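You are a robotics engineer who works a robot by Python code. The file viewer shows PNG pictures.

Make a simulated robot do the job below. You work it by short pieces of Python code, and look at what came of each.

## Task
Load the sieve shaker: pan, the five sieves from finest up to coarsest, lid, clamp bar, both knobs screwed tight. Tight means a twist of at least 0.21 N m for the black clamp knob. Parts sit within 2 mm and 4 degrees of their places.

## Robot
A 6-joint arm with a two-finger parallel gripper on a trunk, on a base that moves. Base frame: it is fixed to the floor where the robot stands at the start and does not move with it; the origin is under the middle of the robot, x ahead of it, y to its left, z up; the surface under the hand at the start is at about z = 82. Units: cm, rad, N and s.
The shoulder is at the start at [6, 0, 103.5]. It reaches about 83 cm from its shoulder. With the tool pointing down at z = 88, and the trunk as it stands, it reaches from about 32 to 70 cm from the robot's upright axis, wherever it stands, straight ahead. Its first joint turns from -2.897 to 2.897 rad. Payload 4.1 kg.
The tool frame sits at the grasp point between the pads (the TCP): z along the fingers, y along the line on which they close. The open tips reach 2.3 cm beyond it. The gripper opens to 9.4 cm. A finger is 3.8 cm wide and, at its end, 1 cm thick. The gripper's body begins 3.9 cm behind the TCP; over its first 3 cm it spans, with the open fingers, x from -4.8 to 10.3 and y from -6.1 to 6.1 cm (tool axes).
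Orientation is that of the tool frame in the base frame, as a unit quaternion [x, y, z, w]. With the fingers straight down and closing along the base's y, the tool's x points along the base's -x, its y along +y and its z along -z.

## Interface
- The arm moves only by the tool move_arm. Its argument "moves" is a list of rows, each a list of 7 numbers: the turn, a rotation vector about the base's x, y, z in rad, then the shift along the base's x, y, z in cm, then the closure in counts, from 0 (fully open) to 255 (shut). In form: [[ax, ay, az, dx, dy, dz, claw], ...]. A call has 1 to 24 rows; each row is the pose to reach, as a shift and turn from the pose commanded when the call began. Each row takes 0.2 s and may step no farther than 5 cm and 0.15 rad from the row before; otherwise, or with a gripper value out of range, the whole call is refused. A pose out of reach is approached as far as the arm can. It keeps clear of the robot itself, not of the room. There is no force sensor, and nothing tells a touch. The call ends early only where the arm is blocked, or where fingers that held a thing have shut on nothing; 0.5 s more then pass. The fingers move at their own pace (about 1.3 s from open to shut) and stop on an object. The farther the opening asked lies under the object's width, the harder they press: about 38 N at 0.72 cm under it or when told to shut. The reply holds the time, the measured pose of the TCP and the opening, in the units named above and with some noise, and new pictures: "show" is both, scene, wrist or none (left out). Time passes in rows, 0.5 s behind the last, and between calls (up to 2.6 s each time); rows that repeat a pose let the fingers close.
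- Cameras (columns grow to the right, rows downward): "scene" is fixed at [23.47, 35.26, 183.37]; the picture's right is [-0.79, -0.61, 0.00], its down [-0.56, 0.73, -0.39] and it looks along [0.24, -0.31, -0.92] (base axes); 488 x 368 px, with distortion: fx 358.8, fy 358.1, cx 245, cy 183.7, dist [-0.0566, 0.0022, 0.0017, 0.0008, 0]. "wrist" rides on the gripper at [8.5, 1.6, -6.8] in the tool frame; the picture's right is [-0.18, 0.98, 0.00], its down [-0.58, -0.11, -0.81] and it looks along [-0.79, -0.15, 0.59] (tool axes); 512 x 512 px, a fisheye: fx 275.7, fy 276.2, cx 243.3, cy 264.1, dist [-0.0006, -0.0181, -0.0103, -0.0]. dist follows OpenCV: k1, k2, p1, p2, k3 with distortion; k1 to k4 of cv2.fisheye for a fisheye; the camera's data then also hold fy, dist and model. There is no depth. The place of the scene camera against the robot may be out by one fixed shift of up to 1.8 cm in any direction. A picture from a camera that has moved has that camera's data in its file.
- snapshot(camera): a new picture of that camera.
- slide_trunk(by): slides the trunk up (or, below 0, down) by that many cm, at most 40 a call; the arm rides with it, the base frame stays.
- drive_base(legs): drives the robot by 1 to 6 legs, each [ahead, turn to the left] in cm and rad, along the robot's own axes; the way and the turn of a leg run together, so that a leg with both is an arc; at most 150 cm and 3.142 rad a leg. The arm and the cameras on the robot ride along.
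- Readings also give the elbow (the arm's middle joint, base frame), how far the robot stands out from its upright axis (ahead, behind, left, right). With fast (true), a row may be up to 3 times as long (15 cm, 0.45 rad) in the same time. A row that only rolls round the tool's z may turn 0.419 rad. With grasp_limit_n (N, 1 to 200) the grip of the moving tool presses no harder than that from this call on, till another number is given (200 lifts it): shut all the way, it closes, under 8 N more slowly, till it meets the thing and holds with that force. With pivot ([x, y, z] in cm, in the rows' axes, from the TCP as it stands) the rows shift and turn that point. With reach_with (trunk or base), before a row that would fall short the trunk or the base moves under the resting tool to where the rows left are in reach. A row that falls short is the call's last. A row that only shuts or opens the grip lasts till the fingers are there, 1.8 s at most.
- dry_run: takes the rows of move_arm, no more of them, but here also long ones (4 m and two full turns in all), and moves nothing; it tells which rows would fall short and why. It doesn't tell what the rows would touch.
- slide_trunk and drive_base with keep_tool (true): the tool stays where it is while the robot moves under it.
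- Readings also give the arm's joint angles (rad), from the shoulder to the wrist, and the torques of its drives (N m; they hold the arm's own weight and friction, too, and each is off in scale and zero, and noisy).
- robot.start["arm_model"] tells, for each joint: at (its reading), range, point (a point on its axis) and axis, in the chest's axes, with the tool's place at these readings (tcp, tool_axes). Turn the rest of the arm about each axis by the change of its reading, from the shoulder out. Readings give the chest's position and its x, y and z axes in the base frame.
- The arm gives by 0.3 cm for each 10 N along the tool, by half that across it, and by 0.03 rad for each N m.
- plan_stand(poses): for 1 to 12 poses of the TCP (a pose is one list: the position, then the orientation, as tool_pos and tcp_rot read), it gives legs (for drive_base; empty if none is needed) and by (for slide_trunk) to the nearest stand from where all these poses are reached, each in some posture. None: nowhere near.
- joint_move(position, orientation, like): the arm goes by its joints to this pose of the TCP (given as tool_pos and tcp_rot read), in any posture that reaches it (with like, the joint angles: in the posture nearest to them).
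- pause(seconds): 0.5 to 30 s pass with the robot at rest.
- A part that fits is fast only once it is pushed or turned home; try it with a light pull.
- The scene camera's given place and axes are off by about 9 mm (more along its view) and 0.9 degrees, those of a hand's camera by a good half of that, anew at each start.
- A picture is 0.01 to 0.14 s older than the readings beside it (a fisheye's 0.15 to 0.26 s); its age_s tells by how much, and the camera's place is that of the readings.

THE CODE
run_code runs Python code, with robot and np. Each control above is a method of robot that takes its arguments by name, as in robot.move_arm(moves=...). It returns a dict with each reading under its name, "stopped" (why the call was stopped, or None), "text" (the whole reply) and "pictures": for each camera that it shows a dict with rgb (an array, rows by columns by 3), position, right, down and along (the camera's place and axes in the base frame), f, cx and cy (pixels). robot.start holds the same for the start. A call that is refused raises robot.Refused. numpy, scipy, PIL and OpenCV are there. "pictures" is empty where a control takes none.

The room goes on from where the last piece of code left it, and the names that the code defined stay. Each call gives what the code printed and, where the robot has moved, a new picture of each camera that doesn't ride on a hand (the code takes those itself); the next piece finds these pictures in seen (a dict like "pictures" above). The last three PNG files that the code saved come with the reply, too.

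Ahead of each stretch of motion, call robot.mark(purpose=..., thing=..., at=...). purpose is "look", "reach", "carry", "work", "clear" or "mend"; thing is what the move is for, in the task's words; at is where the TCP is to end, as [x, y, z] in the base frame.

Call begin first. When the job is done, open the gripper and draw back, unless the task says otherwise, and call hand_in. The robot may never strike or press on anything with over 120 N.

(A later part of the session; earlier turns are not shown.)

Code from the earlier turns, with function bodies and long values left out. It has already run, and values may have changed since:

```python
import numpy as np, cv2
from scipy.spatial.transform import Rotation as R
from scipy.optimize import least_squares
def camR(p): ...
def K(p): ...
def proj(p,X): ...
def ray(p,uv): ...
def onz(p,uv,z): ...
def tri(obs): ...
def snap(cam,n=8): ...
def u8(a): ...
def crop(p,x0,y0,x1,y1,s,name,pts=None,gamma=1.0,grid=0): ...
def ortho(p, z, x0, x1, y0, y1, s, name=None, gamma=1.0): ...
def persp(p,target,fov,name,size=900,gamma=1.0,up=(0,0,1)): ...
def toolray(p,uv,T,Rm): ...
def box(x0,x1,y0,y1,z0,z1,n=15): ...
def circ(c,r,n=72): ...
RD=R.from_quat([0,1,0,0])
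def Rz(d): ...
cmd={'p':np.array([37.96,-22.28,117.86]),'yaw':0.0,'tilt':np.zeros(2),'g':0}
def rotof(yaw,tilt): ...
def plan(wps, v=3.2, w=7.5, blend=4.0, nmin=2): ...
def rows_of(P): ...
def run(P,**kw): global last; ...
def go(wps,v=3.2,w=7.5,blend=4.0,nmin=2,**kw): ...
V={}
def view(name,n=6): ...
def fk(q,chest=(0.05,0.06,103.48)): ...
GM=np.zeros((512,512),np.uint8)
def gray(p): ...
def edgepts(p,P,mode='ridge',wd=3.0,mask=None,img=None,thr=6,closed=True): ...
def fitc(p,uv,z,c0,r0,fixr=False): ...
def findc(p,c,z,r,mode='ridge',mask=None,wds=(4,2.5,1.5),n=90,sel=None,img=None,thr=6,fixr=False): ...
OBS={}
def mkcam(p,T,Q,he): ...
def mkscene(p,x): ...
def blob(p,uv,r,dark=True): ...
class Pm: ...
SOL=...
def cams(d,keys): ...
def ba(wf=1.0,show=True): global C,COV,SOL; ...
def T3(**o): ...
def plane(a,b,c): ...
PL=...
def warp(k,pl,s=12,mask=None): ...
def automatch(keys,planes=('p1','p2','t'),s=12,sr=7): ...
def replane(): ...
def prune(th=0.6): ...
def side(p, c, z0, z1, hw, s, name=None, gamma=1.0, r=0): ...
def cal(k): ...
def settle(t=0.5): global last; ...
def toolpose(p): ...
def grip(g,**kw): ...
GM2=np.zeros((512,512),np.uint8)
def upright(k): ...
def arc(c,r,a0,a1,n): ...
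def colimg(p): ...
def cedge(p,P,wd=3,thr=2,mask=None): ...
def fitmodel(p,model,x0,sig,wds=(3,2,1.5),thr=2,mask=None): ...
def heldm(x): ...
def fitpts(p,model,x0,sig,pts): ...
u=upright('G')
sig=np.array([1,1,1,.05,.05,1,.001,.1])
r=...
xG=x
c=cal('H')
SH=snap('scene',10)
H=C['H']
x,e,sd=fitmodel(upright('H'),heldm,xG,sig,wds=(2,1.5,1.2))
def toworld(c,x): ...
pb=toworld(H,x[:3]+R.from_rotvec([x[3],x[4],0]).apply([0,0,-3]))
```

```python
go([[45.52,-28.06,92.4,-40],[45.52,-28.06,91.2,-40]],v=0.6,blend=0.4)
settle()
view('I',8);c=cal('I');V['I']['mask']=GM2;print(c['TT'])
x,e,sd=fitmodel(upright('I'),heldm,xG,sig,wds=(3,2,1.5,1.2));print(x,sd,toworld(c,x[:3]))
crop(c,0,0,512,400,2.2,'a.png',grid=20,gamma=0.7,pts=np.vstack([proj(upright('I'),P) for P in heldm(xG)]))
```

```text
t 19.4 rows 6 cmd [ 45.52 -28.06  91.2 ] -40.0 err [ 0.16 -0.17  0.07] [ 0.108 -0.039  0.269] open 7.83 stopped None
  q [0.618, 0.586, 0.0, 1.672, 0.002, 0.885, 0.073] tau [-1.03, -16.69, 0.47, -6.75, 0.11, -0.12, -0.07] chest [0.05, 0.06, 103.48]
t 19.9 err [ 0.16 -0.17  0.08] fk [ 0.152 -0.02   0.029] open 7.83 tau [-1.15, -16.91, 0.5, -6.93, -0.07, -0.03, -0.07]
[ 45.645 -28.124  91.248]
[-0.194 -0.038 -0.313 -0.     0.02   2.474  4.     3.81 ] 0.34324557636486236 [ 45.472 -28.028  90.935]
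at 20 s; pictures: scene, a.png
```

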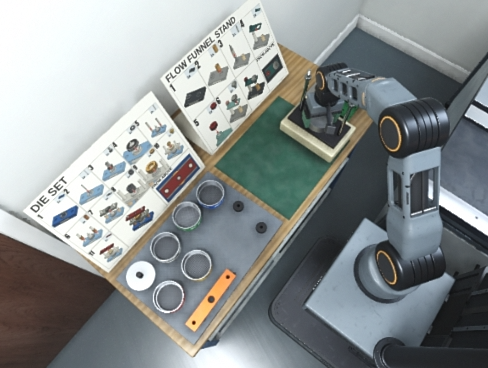

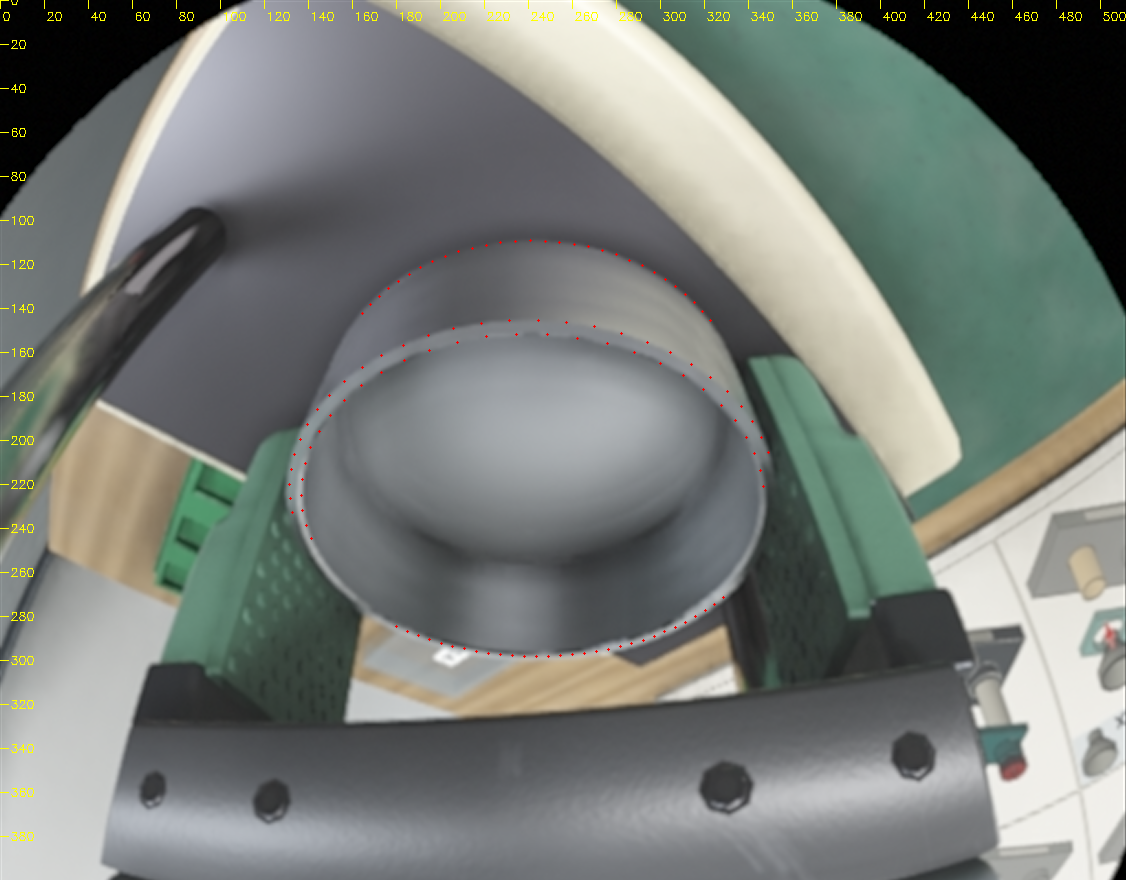

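```python
go([[45.47,-28.04,90.92,-40]],v=0.3)
view('J',4);c=cal('J');x,e,sd=fitmodel(upright('J'),heldm,xG,sig,wds=(3,2,1.5,1.2));print(x,sd,toworld(c,x[:3]))
robot.mark(purpose='clear',thing='pan',at=[45.5,-28,106])
grip(0)
view('K',8);c=cal('K');x,e,sd=fitmodel(upright('K'),heldm,xG,sig,wds=(3,2,1.5,1.2));print(x,sd,toworld(c,x[:3]))
crop(c,0,0,512,400,2.2,'a.png',grid=20,gamma=0.7,pts=np.vstack([proj(upright('K'),P) for P in heldm(x)]))
```

```text
t 20.6 rows 3 cmd [ 45.47 -28.04  90.92] -40.0 err [ 0.12 -0.19  0.12] [-0.147 -0.068  0.376] open 7.83 stopped None
  q [0.618, 0.581, 0.0, 1.682, -0.002, 0.873, 0.077] tau [-2.19, -14.13, 0.07, -4.72, 0.19, 0.57, 0.0] chest [0.05, 0.03, 103.48]
[-0.19  -0.043 -0.321 -0.     0.019  2.476  4.     3.808] 0.29906399955024476 [ 45.353 -27.994  90.859]
t 21.4 rows 1 cmd [ 45.47 -28.04  90.92] -40.0 err [-0.1   0.08  0.06] [ 0.225  0.284 -0.133] open 9.41 stopped None
  q [0.616, 0.585, 0.0, 1.684, 0.0, 0.876, 0.084] tau [-0.71, -15.77, 0.56, -7.37, 0.11, -0.01, -0.1] chest [0.04, 0.06, 103.48]
[-0.133 -0.006 -0.154 -0.03   0.02   2.592  4.     3.87 ] 0.471778388918802 [ 45.291 -27.805  90.828]
at 21 s; pictures: scene, a.png
```

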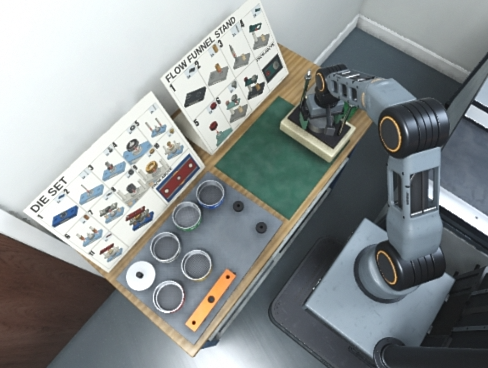

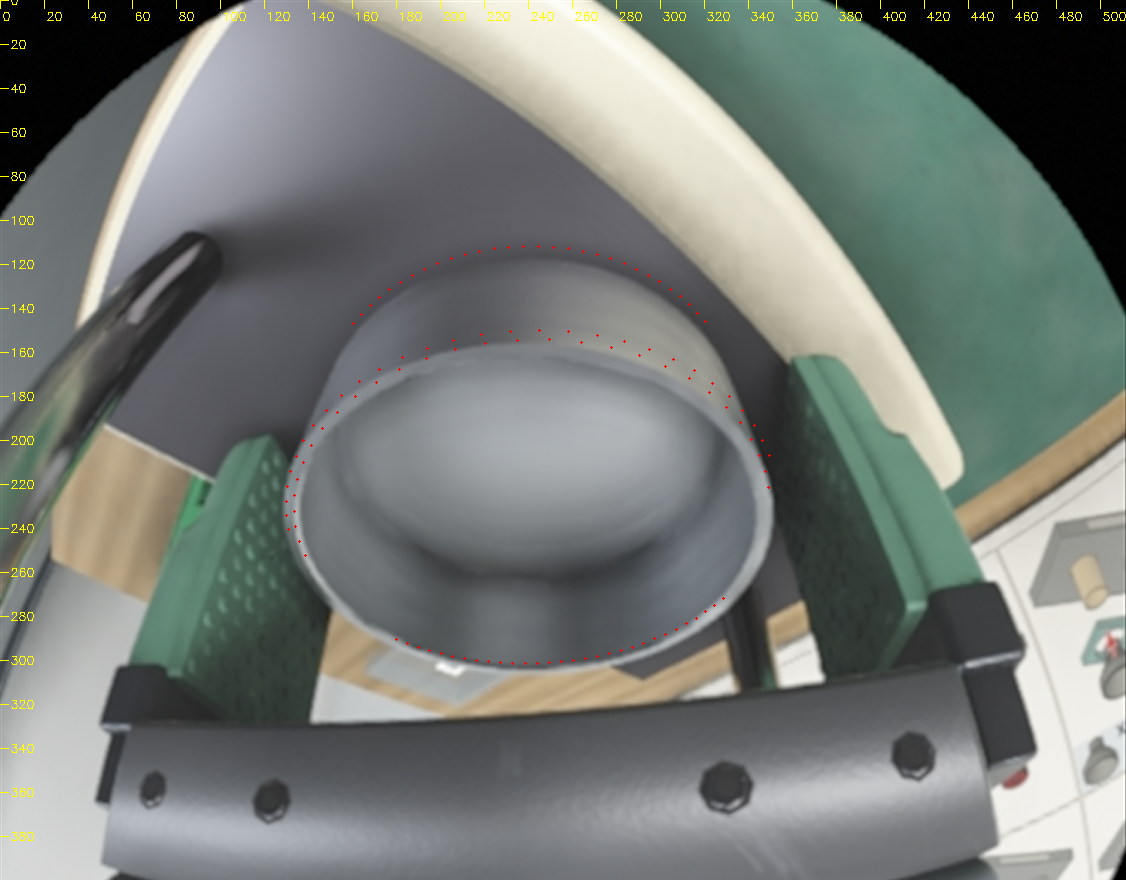

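```python
def coarse(p,model,x0,rng,step=0.06,mask=None):
    g=cv2.GaussianBlur(colimg(p),(0,0),0.9);gx=cv2.Sobel(g,-1,1,0)/8;gy=cv2.Sobel(g,-1,0,1)/8
    Ps=model(np.array(x0));P=np.vstack(Ps);n=np.vstack([np.gradient(proj(p,Q),axis=0) for Q in Ps])[:,::-1]*[1,-1];n/=np.linalg.norm(n,axis=1)[:,None]
    if mask is not None:
        q=np.clip(np.round(proj(p,P)).astype(int),0,511);k=mask[q[:,1],q[:,0]]==0;P=P[k];n=n[k]
    S=np.array(np.meshgrid(*[np.arange(-r,r+1e-6,step) for r in rng])).reshape(3,-1).T
    uv=proj(p,(S[:,None]+P).reshape(-1,3)).astype(np.float32).reshape(len(S),len(P),2)
    v=np.linalg.norm(cv2.remap(gx,uv[...,0],uv[...,1],1)*n[:,0,None]+cv2.remap(gy,uv[...,0],uv[...,1],1)*n[:,1,None],axis=2)
    x=np.array(x0,float);x[:3]+=S[np.argmax(np.sqrt(v).sum(1))];return x
def held(k,x0=None,name=None):
    u=upright(k);x=np.array([-0.1,0,-0.3,0,0.005,2.55,4,3.8]) if x0 is None else x0
    x=coarse(u,heldm,x,(0.6,0.3,0.5),0.05);x,e,sd=fitmodel(u,heldm,x,np.array([1,1,1,.01,.01,.05,.001,.02]),wds=(2,1.5,1.2))
    print('held',x,'sd',round(sd,2),'world',toworld(C[k],x[:3]))
    if name:crop(u,0,0,512,400,2.2,name,grid=20,gamma=0.8,pts=np.vstack([proj(u,P) for P in heldm(x)]))
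    return x
for k in 'HIJ':held(k)
held('K',name='a.png')
POS={n:SOL[n].copy() for n in('blue','green','grey','red','yellow')};POS['lid']=onz(C['S'],(140.3,275.5),84.4)[0,:2];print(POS)
def clear(n,psi,others):
    out=[]
    for o in others:
        d=Rz(-psi).apply(np.r_[POS[o]-POS[n],0]);dx=max(abs(d[0])-1.9,0);dy=max(abs(d[1])-6.1,4.7-abs(d[1]),0);out.append(np.hypot(dx,dy)-4)
    return round(min(out),1)
order=['green','red','grey','blue','yellow','lid']
for i,n in enumerate(order[:-1]):print(n,{p:clear(n,p,order[i+1:]) for p in range(-90,91,10)})
```

```text
held [-0.199 -0.032 -0.304  0.002  0.021  2.499  4.     3.808] sd 0.32 world [ 45.437 -28.107  93.054]
held [-0.184 -0.045 -0.327 -0.     0.017  2.501  4.     3.806] sd 0.34 world [ 45.475 -28.04   90.921]
held [-0.183 -0.047 -0.331 -0.001  0.017  2.498  4.     3.805] sd 0.35 world [ 45.356 -28.002  90.849]
held [ 0.009 -0.135 -0.109 -0.006  0.012  2.483  4.     3.806] sd 0.36 world [ 45.316 -27.994  90.872]
{'blue': array([57.394, 10.825]), 'green': array([58.347, 20.177]), 'grey': array([56.983, 30.633]), 'red': array([47.187, 39.863]), 'yellow': array([46.826, 29.024]), 'lid': array([57.286, 40.655])}
green {-90: np.float64(4.3), -80: np.float64(3.5), -70: np.float64(2.6), -60: np.float64(1.7), -50: np.float64(0.7), -40: np.float64(-0.2), -30: np.float64(-0.8), -20: np.float64(-1.0), -10: np.float64(-0.7), 0: np.float64(-0.7), 10: np.float64(-1.0), 20: np.float64(-0.8), 30: np.float64(-0.1), 40: np.float64(0.7), 50: np.float64(1.5), 60: np.float64(2.5), 70: np.float64(3.5), 80: np.float64(4.3), 90: np.float64(4.3)}
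red {-90: np.float64(-0.0), -80: np.float64(-0.0), -70: np.float64(-0.3), -60: np.float64(-0.1), -50: np.float64(0.5), -40: np.float64(1.4), -30: np.float64(0.7), -20: np.float64(0.5), -10: np.float64(0.6), 0: np.float64(0.7), 10: np.float64(0.5), 20: np.float64(0.5), 30: np.float64(0.9), 40: np.float64(1.7), 50: np.float64(1.3), 60: np.float64(0.4), 70: np.float64(-0.1), 80: np.float64(-0.2), 90: np.float64(-0.0)}
grey {-90: np.float64(0.1), -80: np.float64(0.2), -70: np.float64(-0.0), -60: np.float64(-0.1), -50: np.float64(0.3), -40: np.float64(0.7), -30: np.float64(-0.1), -20: np.float64(-0.4), -10: np.float64(-0.2), 0: np.float64(-0.1), 10: np.float64(-0.3), 20: np.float64(-0.3), 30: np.float64(0.2), 40: np.float64(1.0), 50: np.float64(1.9), 60: np.float64(0.9), 70: np.float64(0.2), 80: np.float64(-0.1), 90: np.float64(0.1)}
blue {-90: np.float64(12.9), -80: np.float64(13.9), -70: np.float64(14.8), -60: np.float64(15.7), -50: np.float64(14.9), -40: np.float64(13.9), -30: np.float64(12.9), -20: np.float64(12.1), -10: np.float64(11.4), 0: np.float64(10.9), 10: np.float64(10.7), 20: np.float64(10.7), 30: np.float64(10.9), 40: np.float64(10.7), 50: np.float64(10.7), 60: np.float64(10.9), 70: np.float64(11.3), 80: np.float64(12.0), 90: np.float64(12.9)}
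yellow {-90: np.float64(6.7), -80: np.float64(5.9), -70: np.float64(5.4), -60: np.float64(5.3), -50: np.float64(5.4), -40: np.float64(5.5), -30: np.float64(5.3), -20: np.float64(5.3), -10: np.float64(5.6), 0: np.float64(6.2), 10: np.float64(7.0), 20: np.float64(8.0), 30: np.float64(9.0), 40: np.float64(9.8), 50: np.float64(10.4), 60: np.float64(9.5), 70: np.float64(8.6), 80: np.float64(7.6), 90: np.float64(6.7)}
at 21 s; pictures: a.png
```

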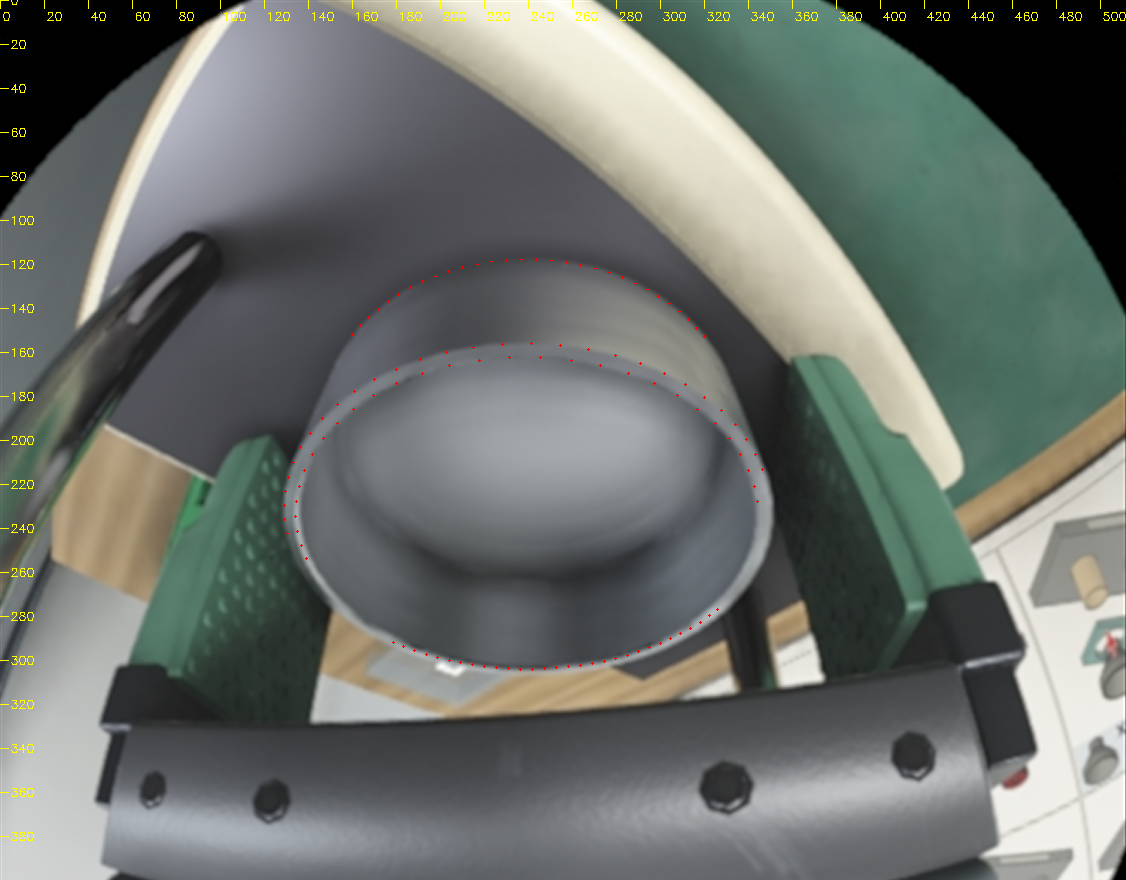

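```python
g=POS['green']
robot.mark(purpose='reach',thing='63 µm sieve (green, finest)',at=[float(g[0]),float(g[1]),86.95])
go([[45.4,-28,107.5,-40],[46.5,-14,107,-28],[g[0],g[1],97,55],[g[0],g[1],90.6,55]],v=4.0,w=8,blend=[3,8,4])
view('L',6);c=cal('L');x=held('L',np.array([0,0,-4.0,0,0.005,2.6,4,3.8]),'a.png')
```

```text
t 26.0 rows 21 cmd [58.347 20.177 90.6  ] 55.0 err [-0.187  0.163 -0.19 ] [0.256 0.004 0.026] open 9.41 stopped None
  q [-0.37, 0.813, 0.0, 1.292, 0.005, 1.035, -0.593] tau [-1.5, -20.08, 0.65, -7.41, 0.06, -0.18, -0.02] chest [0.04, 0.07, 103.48]
held [-0.051 -0.048 -4.357 -0.006  0.033  2.394  4.     3.776] sd 0.29 world [58.23  20.292 86.18 ]
at 26 s; pictures: scene, a.png
```

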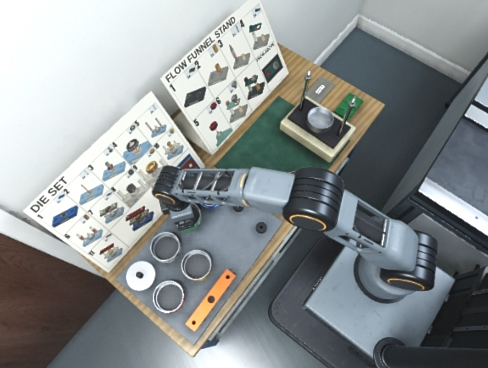

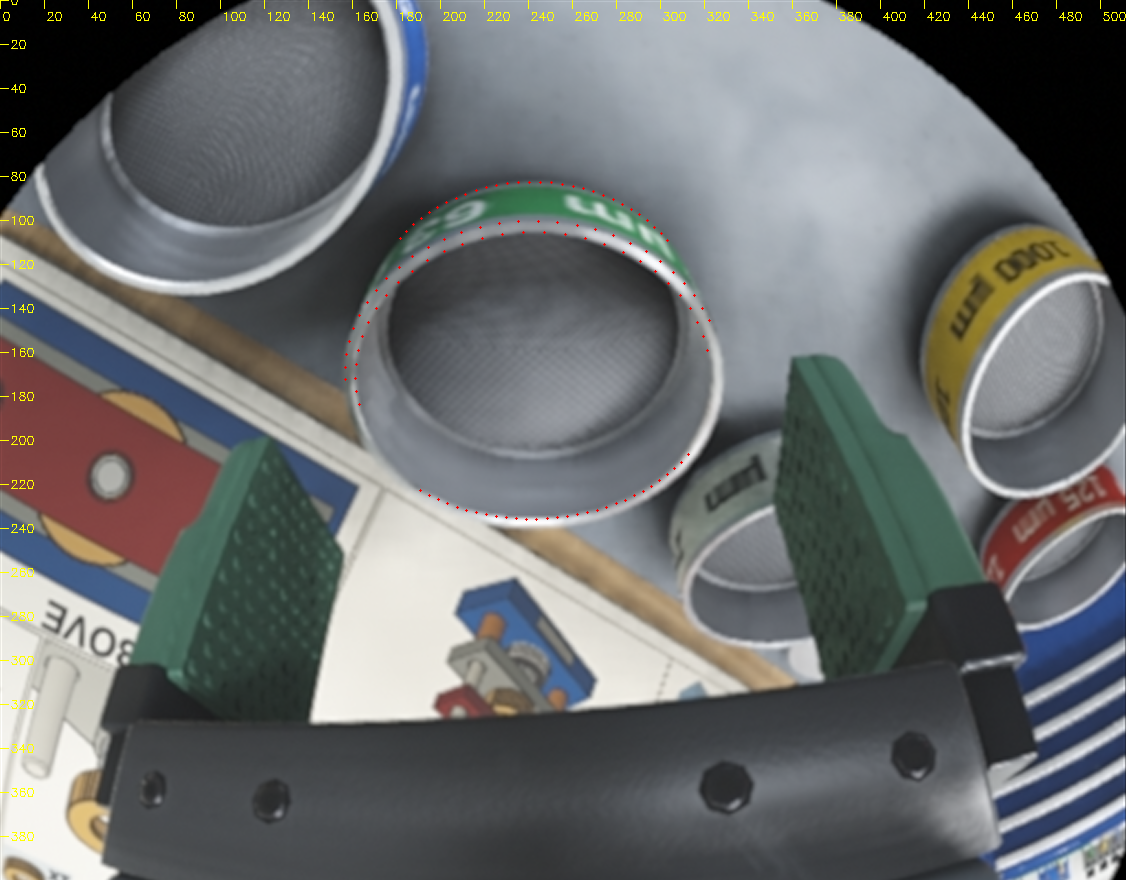

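```python
go([[58.33,20.2,86.95,55]],v=1.5)
grip(255)
view('M',6);c=cal('M');x=held('M',name='a.png');print(c['TT'])
```

```text
t 27.5 rows 5 cmd [58.33 20.2  86.95] 55.0 err [-0.03 -0.1   0.07] [0.256 0.004 0.026] open 9.41 stopped None
  q [-0.365, 0.871, 0.0, 1.304, 0.005, 0.965, -0.597] tau [-1.33, -19.79, 0.06, -6.97, -0.01, -0.11, -0.04] chest [0.04, 0.07, 103.48]
t 28.6 rows 1 cmd [58.33 20.2  86.95] 55.0 err [-0.04 -0.08  0.04] [0.256 0.004 0.026] open 7.87 stopped None
  q [-0.367, 0.871, 0.0, 1.304, 0.005, 0.965, -0.597] tau [-1.2, -19.74, 0.47, -6.87, 0.07, -0.1, -0.03] chest [0.04, 0.07, 103.48]
held [ 0.054  0.025 -0.375 -0.011  0.016  2.542  4.     3.777] sd 0.28 world [58.33  20.234 86.609]
[58.319 20.173 86.984]
at 29 s; pictures: scene, a.png
```

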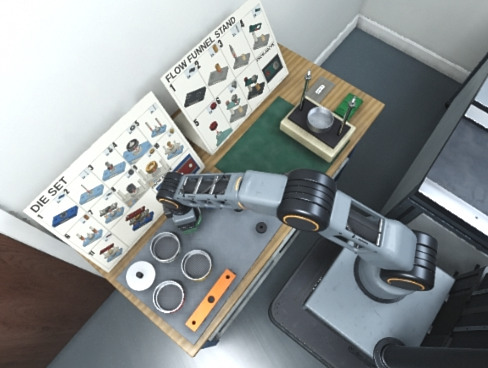

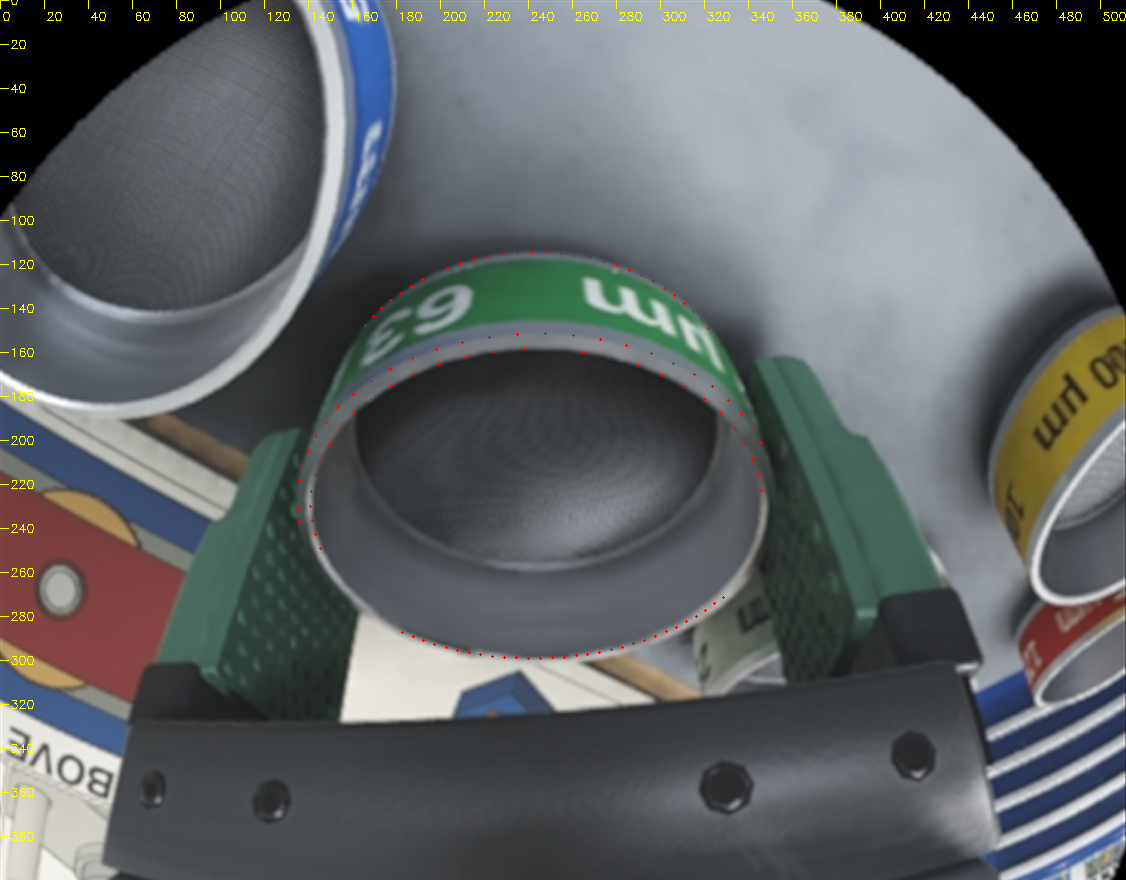

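```python
AX=np.array([45.34,-27.99]);top=90.86
def target(x,top):
    d=Rz(-40).apply(x[:3]+R.from_rotvec([x[3]*.5,x[4]*.5,0]).apply([0,0,-2.53]));return np.r_[AX,top]-d
def lowerm(x):
    return [arc(x[:3],4.0,135,205,24),arc(x[:3],3.8,135,205,24)]
def align(k,top,name='a.png'):
    c=cal(k);V[k]['mask']=GM2;x=held(k);u=upright(k);Qi=(c['QQ']*RD.inv()).inv()
    y0=Qi.apply(np.r_[AX,top]-c['TT']);m=np.zeros((512,512),np.uint8)
    cv2.fillConvexPoly(m,cv2.convexHull(np.round(proj(u,np.r_[circ(x[:3],4.05),circ(x[:3]-[0,0,2.6],4.1)])).astype(np.int32)),1)
    y=coarse(u,lowerm,y0,(0.4,0.4,0),0.03,m);y,e,sd=fitmodel(u,lowerm,y,np.array([1,1,.001]),wds=(1.5,1.2),mask=m)
    lw=toworld(c,y);pb=toworld(c,x[:3]+R.from_rotvec([x[3],x[4],0]).apply([0,0,-2.6]))
    print('lower',lw,round(sd,2),len(e),'held bottom',pb,'offset',lw-pb,'TT',c['TT'])
    crop(u,110,50,380,320,3.6,name,gamma=0.8,pts=np.vstack([proj(u,P) for P in heldm(x)+lowerm(y)]))
    return lw-pb
t_=target(x,top);print(t_)
robot.mark(purpose='carry',thing='63 µm sieve (green, finest)',at=[float(a) for a in t_])
go([[58.3,20.2,97,55],[46.5,-14,107.5,-30],[t_[0],t_[1],107.5,-40],[t_[0],t_[1],t_[2]+2.2,-40]],v=3.8,w=7.5,blend=[4.5,8,3])
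settle();view('N',8);off=align('N',top)
```

```text
[ 45.307 -27.977  93.765]
t 33.5 rows 22 cmd [ 45.307 -27.977  95.965] -40.0 err [-0.157 -0.043  0.175] [-0.215  0.078  0.23 ] open 7.89 stopped None
  q [0.62, 0.494, 0.0, 1.66, -0.003, 0.986, 0.079] tau [-1.46, -16.59, 0.0, -7.04, 0.01, -0.14, -0.04] chest [0.04, 0.05, 103.48]
t 34.0 err [-0.157 -0.043  0.215] fk [-0.099  0.021  0.163] open 7.89 tau [-1.31, -16.07, 0.33, -7.64, -0.01, -0.04, -0.04]
held [ 0.073 -0.041 -0.394 -0.     0.011  2.593  4.     3.789] sd 0.36 world [ 45.166 -28.028  95.752]
lower [ 45.33  -28.038  90.86 ] 0.16 46 held bottom [ 45.143 -28.021  93.152] offset [ 0.187 -0.017 -2.292] TT [ 45.137 -27.948  96.146]
at 34 s; pictures: scene, a.png
```

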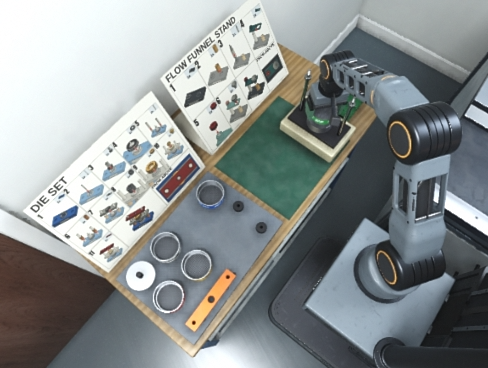

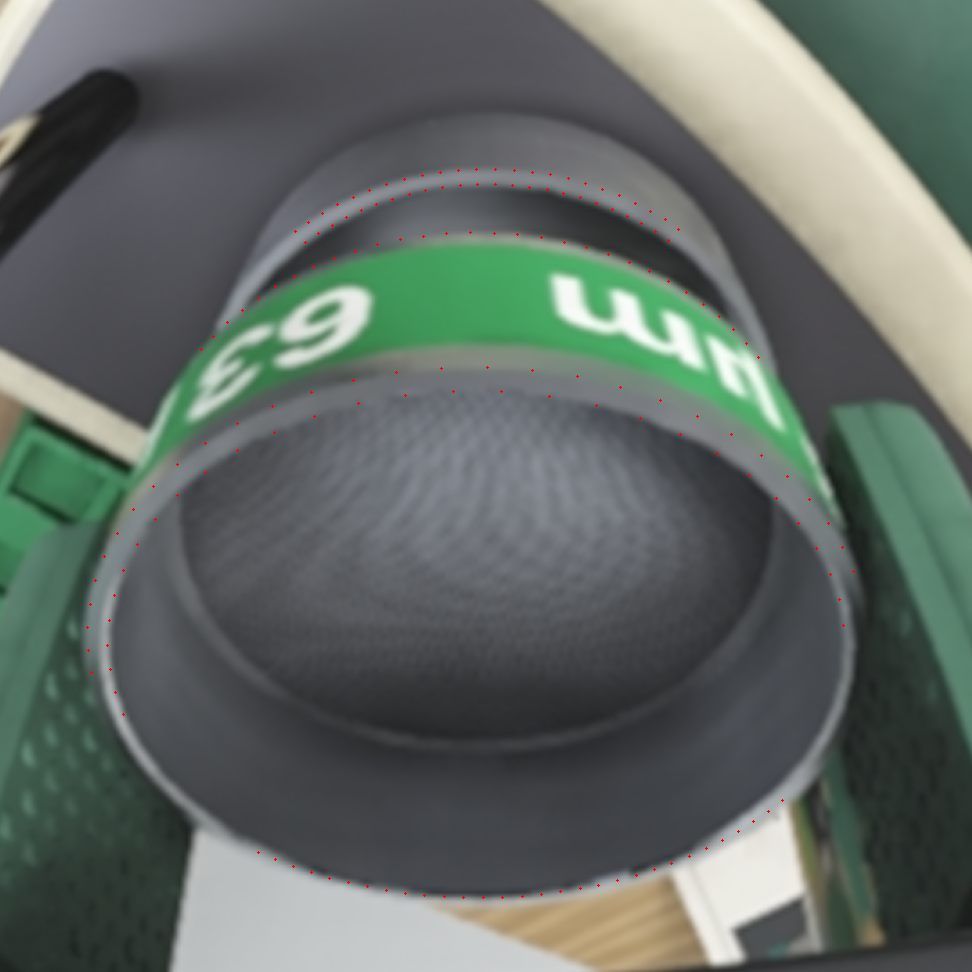

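```python
def seat(off,gain=0.85,press=0.1,k='s'):
    p=cmd['p']+np.r_[off[:2]*gain,0];z=t_[2]-press
    go([[p[0],p[1],z+1.2,-40],[p[0],p[1],z,-40]],v=0.6,blend=0.4)
    view(k,6);c=cal(k);x=held(k,name='a.png');print('TT',c['TT'],'rise',toworld(c,x[:3])[2]-top);return toworld(c,x[:3])
w=seat(off,k='O')
```

```text
t 35.3 rows 6 cmd [ 45.466 -27.992  93.665] -40.0 err [0.024 0.072 0.035] [-0.147 -0.069  0.23 ] open 7.89 stopped None
  q [0.614, 0.536, 0.0, 1.669, -0.003, 0.934, 0.08] tau [-0.74, -14.87, 0.05, -6.52, 0.06, -0.19, -0.07] chest [0.03, 0.06, 103.48]
held [ 0.102 -0.054 -0.435 -0.002  0.007  2.595  4.     3.796] sd 0.32 world [ 45.542 -28.008  93.255]
TT [ 45.497 -27.9    93.69 ] rise 2.3948351160356225
at 35 s; pictures: scene, a.png
```

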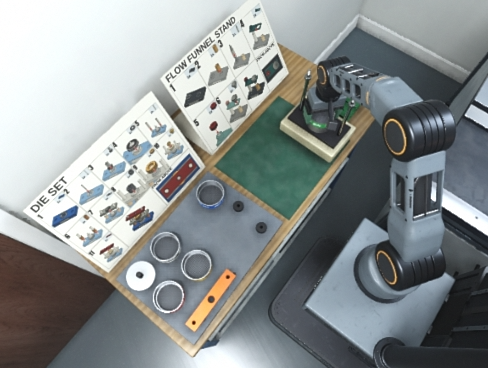

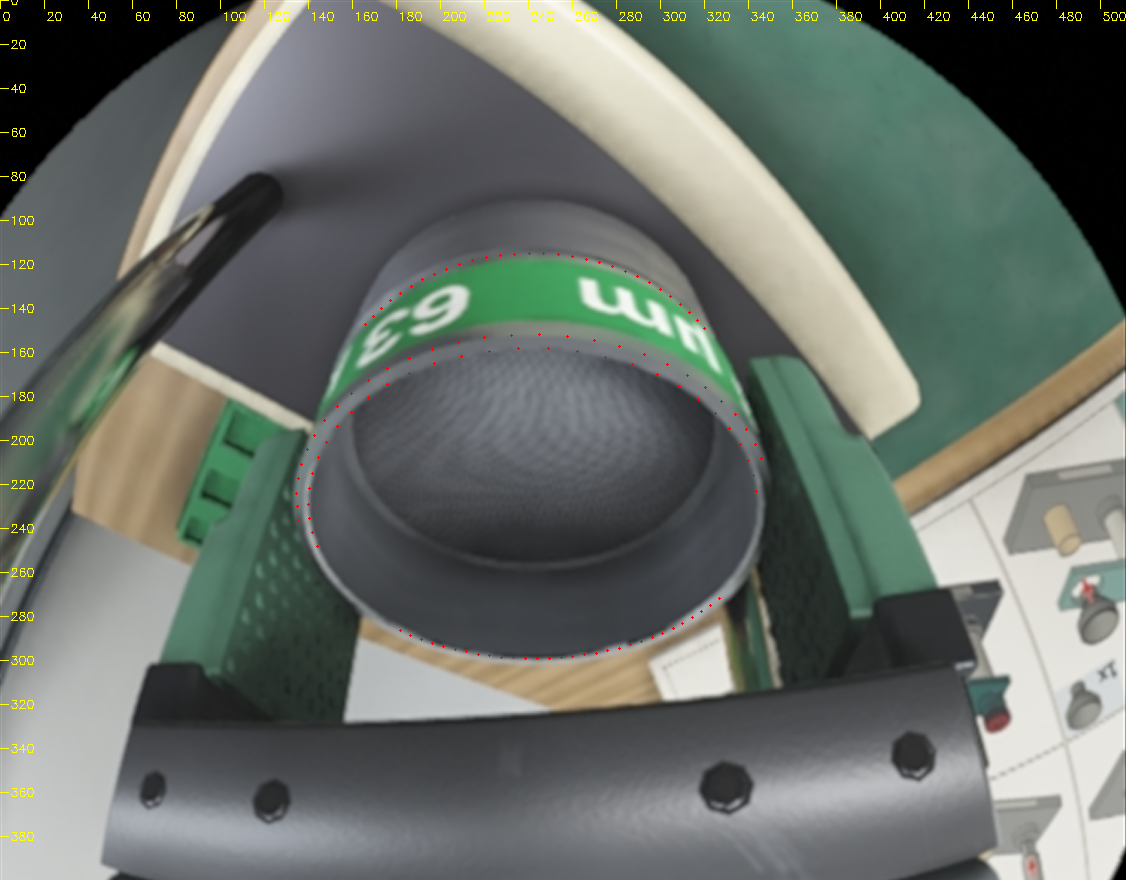

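```python
robot.mark(purpose='clear',thing='63 µm sieve (green, finest)',at=[45.4,-28,107.5])
grip(0)
view('P',8);c=cal('P');x=held('P',name='a.png');print(c['TT'])
SP=snap('scene',10);crop(SP,285,85,355,150,12,'b.png',grid=10,gamma=0.8)
```

```text
t 36.1 rows 1 cmd [ 45.466 -27.992  93.665] -40.0 err [ 0.024  0.202 -0.115] [-0.078 -0.215  0.122] open 9.36 stopped None
  q [0.616, 0.538, 0.0, 1.672, 0.0, 0.93, 0.079] tau [-1.33, -15.88, -0.02, -6.69, -0.06, -0.14, -0.01] chest [0.04, 0.06, 103.48]
held [ 0.047 -0.059 -0.283 -0.002  0.009  2.368  4.     3.8  ] sd 0.29 world [ 45.449 -27.935  93.337]
[ 45.449 -27.859  93.621]
at 36 s; pictures: scene, a.png, b.png
```

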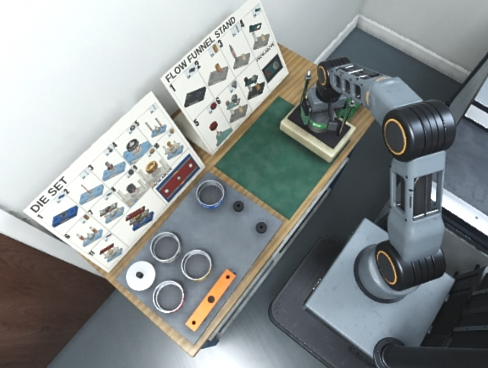

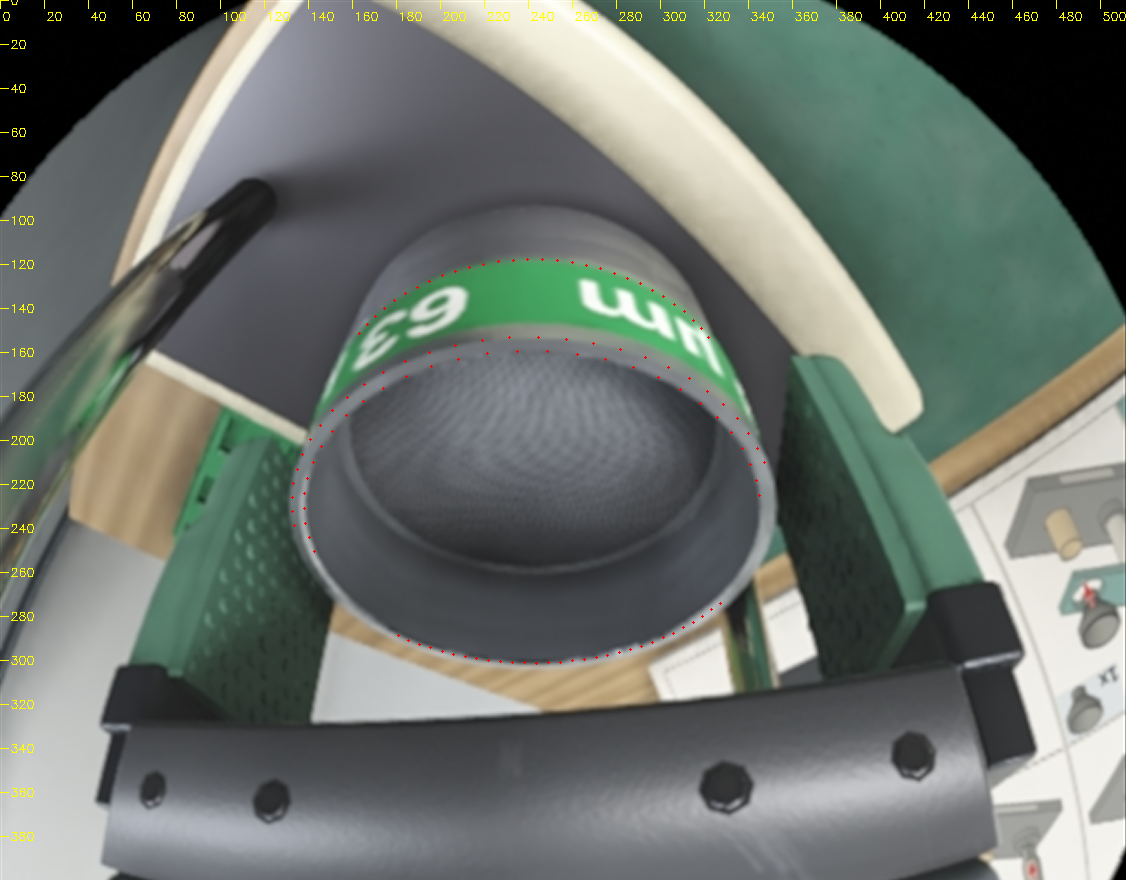

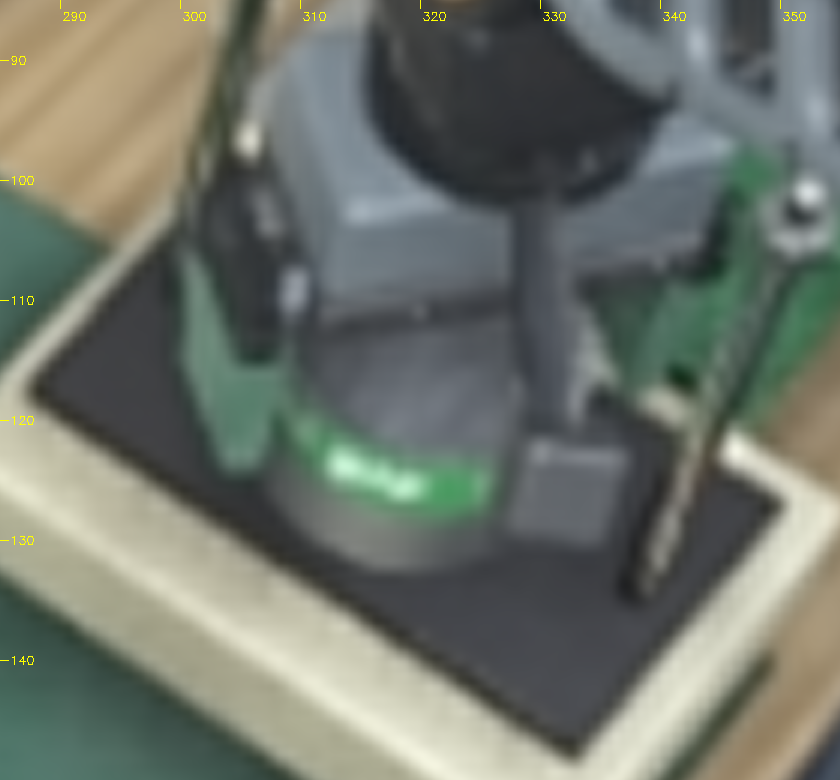

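```python
def seg(a,b,n):return np.linspace(a,b,n)
def shk(x,cp):
    # x: cx,cy,z,yaw,hl,hw,half rod spacing,rod r ; cp camera position
    Rw=R.from_rotvec([0,0,x[3]]);c=x[:3];l,w=x[4:6]
    L=[Rw.apply(P)+c for P in(seg((-l+.4,w,0),(l-.4,w,0),40),seg((-l+.4,-w,0),(l-.4,-w,0),40),seg((-l,-w+.4,0),(-l,w-.4,0),24),seg((l,-w+.4,0),(l,w-.4,0),24))]
    for sg in(-1,1):
        b=c+Rw.apply([sg*x[6],0,0]);d=(cp-b)[:2];D_=np.linalg.norm(d);a0=np.arctan2(d[1],d[0]);da=np.arccos(x[7]/D_)
        for a in(a0-da,a0+da):
            o=b+x[7]*np.array([np.cos(a),np.sin(a),0]);L.append(seg(o+[0,0,.3],o+[0,0,12],24))
    return L
def multifit(keys,model,x0,sig,wds=(3,2,1.5),thr=3):
    x=np.array(x0,float)
    for wd in wds:
        E={k:[cedge(C[k],P,wd,thr,V[k].get('mask',GM)) for P in model(x,C[k]['position'])] for k in keys}
        def f(y):return np.concatenate([np.sum((proj(C[k],P[kk])-e)*n,1)/0.5 for k in keys for P,(e,kk,n) in zip(model(y,C[k]['position']),E[k]) if len(kk)]+[(y-x0)/sig])
        o=least_squares(f,x,loss='cauchy',f_scale=1.5);x=o.x
    return x,np.median(abs(o.fun))*0.74
SH_,sd=multifit('0GH',shk,np.array([45.36,-27.97,88.32,-0.022,8.75,4.75,7.18,0.48]),np.ones(8),wds=(4,3,2,1.5));print(SH_,sd)
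def reloc(k,top=None,name=None):
    c=cal(k);m=V[k].get('mask',GM|GM2).copy()
    if top:cv2.fillConvexPoly(m,cv2.convexHull(np.round(proj(c,np.vstack([circ((*AX,z),4.3) for z in np.linspace(88.3,top,6)]))).astype(np.int32)),1)
    T,Q=V[k]['tp'];mk=lambda e:mkcam(V[k],T+e[:3],R.from_rotvec(e[3:])*Q,SOL['he']);x=np.zeros(6)
    for wd in(4,2.5,1.5):
        c=mk(x);Ms=shk(SH_,c['position']);E=[cedge(c,P,wd,4,m) for P in Ms]
        def f(y):
            cc=mk(y);return np.concatenate([np.sum((proj(cc,P[kk])-e)*n,1)/0.6 for P,(e,kk,n) in zip(Ms,E) if len(kk)]+[y/[.08,.08,.08,.0012,.0012,.0015]])
        o=least_squares(f,x,loss='cauchy',f_scale=1.5,x_scale=[1,1,1,.02,.02,.02]);x=o.x
    C[k]=mk(x);print('reloc',k,x[:3],np.degrees(x[3:]),len(o.fun),round(np.median(abs(o.fun))*0.9,2),'TT-cmd',C[k]['TT']-V[k]['cmd']['p'])
    if name:crop(C[k],0,0,512,400,2.2,name,pts=np.vstack([proj(C[k],P[kk]) for P,(e,kk,n) in zip(Ms,E) if len(kk)]))
    return C[k]
for k in 'GHIJKNOP':
    reloc(k,90.9 if k>'K' else None,'a.png');held(k)
```

```text
[ 45.404 -28.031  88.236  -0.027   8.802   4.801   7.191   0.575] 0.20872938581613068
reloc G [0.044 0.095 0.12 ] [ 0.045 -0.008 -0.03 ] 128 0.17 TT-cmd [-0.012  0.043 -0.024]
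held [-0.187 -0.039 -0.318  0.001  0.016  2.538  4.     3.803] sd 0.32 world [ 45.42  -27.867 103.658]
reloc H [-0.018  0.008 -0.039] [ 0.018  0.021 -0.024] 95 0.15 TT-cmd [ 0.055 -0.072 -0.063]
held [-0.199 -0.032 -0.304  0.002  0.021  2.499  4.     3.808] sd 0.32 world [ 45.431 -28.109  93.034]
reloc I [-0.014  0.025 -0.037] [ 0.016 -0.003 -0.043] 76 0.14 TT-cmd [ 0.111 -0.039  0.011]
held [-0.184 -0.045 -0.327 -0.     0.017  2.501  4.     3.806] sd 0.34 world [ 45.46  -28.015  90.885]
reloc J [ 0.015  0.029 -0.023] [ 0.025  0.022 -0.003] 72 0.14 TT-cmd [ 0.07  -0.012  0.238]
held [-0.183 -0.047 -0.331 -0.001  0.017  2.498  4.     3.805] sd 0.35 world [ 45.37  -27.973  90.826]
reloc K [ 0.051  0.022 -0.074] [ 0.004  0.007 -0.024] 73 0.16 TT-cmd [-0.022  0.176 -0.013]
held [ 0.009 -0.135 -0.109 -0.006  0.012  2.483  4.     3.806] sd 0.36 world [ 45.367 -27.973  90.798]
reloc N [ 0.046  0.042 -0.063] [ 0.049  0.043 -0.   ] 115 0.16 TT-cmd [-0.125  0.071  0.118]
held [ 0.073 -0.041 -0.394 -0.     0.011  2.593  4.     3.789] sd 0.36 world [ 45.212 -27.986  95.689]
reloc O [-0.007  0.007  0.222] [ 0.016  0.037 -0.019] 88 0.13 TT-cmd [0.023 0.099 0.247]
held [ 0.102 -0.054 -0.435 -0.002  0.007  2.595  4.     3.796] sd 0.32 world [ 45.534 -28.001  93.477]
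reloc P [ 0.046 -0.013 -0.033] [0.022 0.092 0.008] 92 0.15 TT-cmd [ 0.029  0.119 -0.078]
held [ 0.047 -0.059 -0.283 -0.002  0.009  2.368  4.     3.8  ] sd 0.29 world [ 45.495 -27.949  93.305]
at 36 s; pictures: a.png
```

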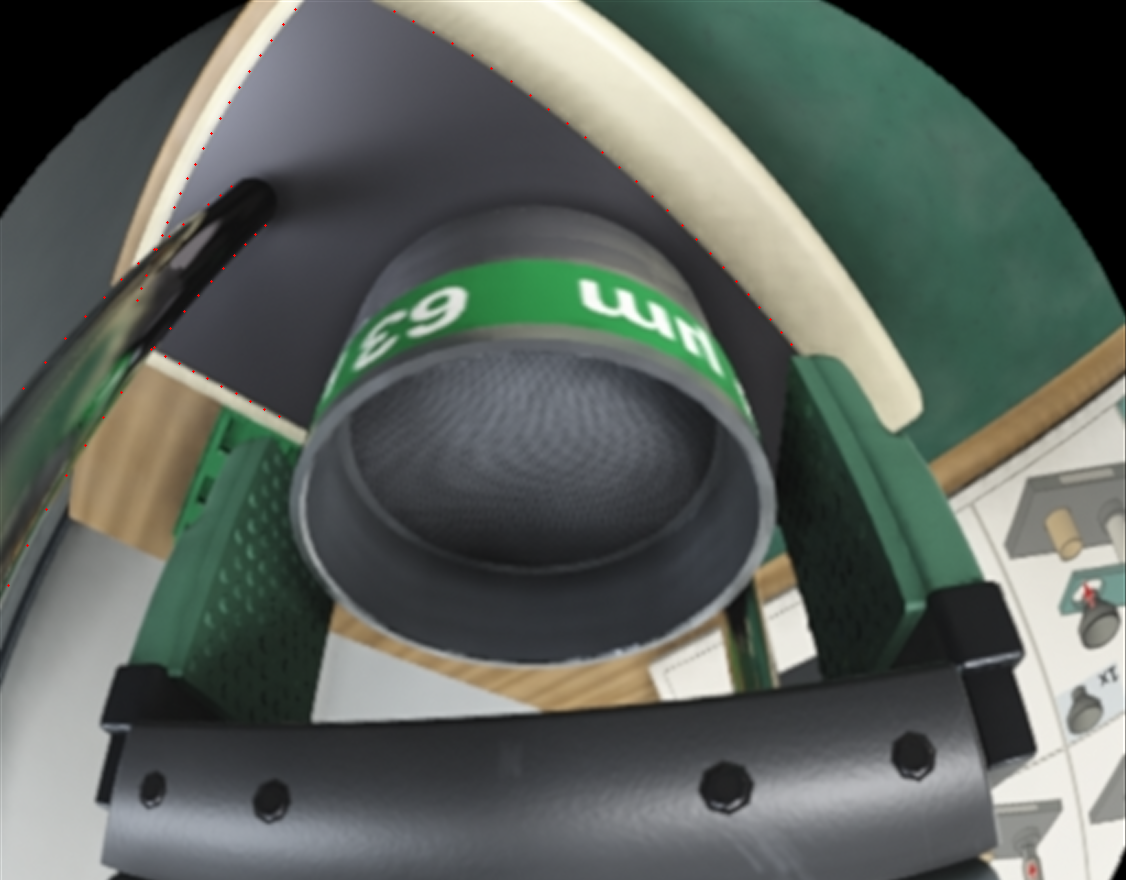

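```python
AX=np.array([45.40,-28.02]);BIAS=np.array([0.015,0.045,0]);top=93.31
def fetch(n,psi,label,k):
    g=POS[n];robot.mark(purpose='reach',thing=label,at=[float(g[0]),float(g[1]),86.95])
    zu=max(107.5,top+6.5);p=cmd['p']
    wp=[[p[0],p[1],zu,-40],[46,-14,zu-0.5,-30],[g[0],g[1],97,psi],[g[0],g[1],90.6,psi]]
    for v in(4.0,4.3,4.6,4.9):
        P=plan(wp,v,8,[min(3,(zu-p[2])/2),8,4])
        if len(P)<=24:break
    run(P);view(k+'h',4);c=cal(k+'h');x=held(k+'h',np.array([0,0,-4.1,0,0.005,2.55,4,3.8]),'a.png')
    return x
x=fetch('red',42,'125 µm sieve (red)','r')
```

```text
t 41.4 rows 24 cmd [47.187 39.863 90.6  ] 42.0 err [ 0.053 -0.023  0.02 ] [-0.123  0.321 -0.057] open 9.36 stopped None
  q [-0.768, 0.86, 0.0, 1.206, 0.0, 1.079, 0.033] tau [-0.76, -20.46, 0.22, -7.84, 0.05, -0.13, 0.0] chest [0.04, 0.07, 103.48]
held [-0.146  0.109 -4.193 -0.005  0.029  2.021  4.     3.779] sd 0.32 world [47.09  39.855 86.43 ]
at 41 s; pictures: scene, a.png
```

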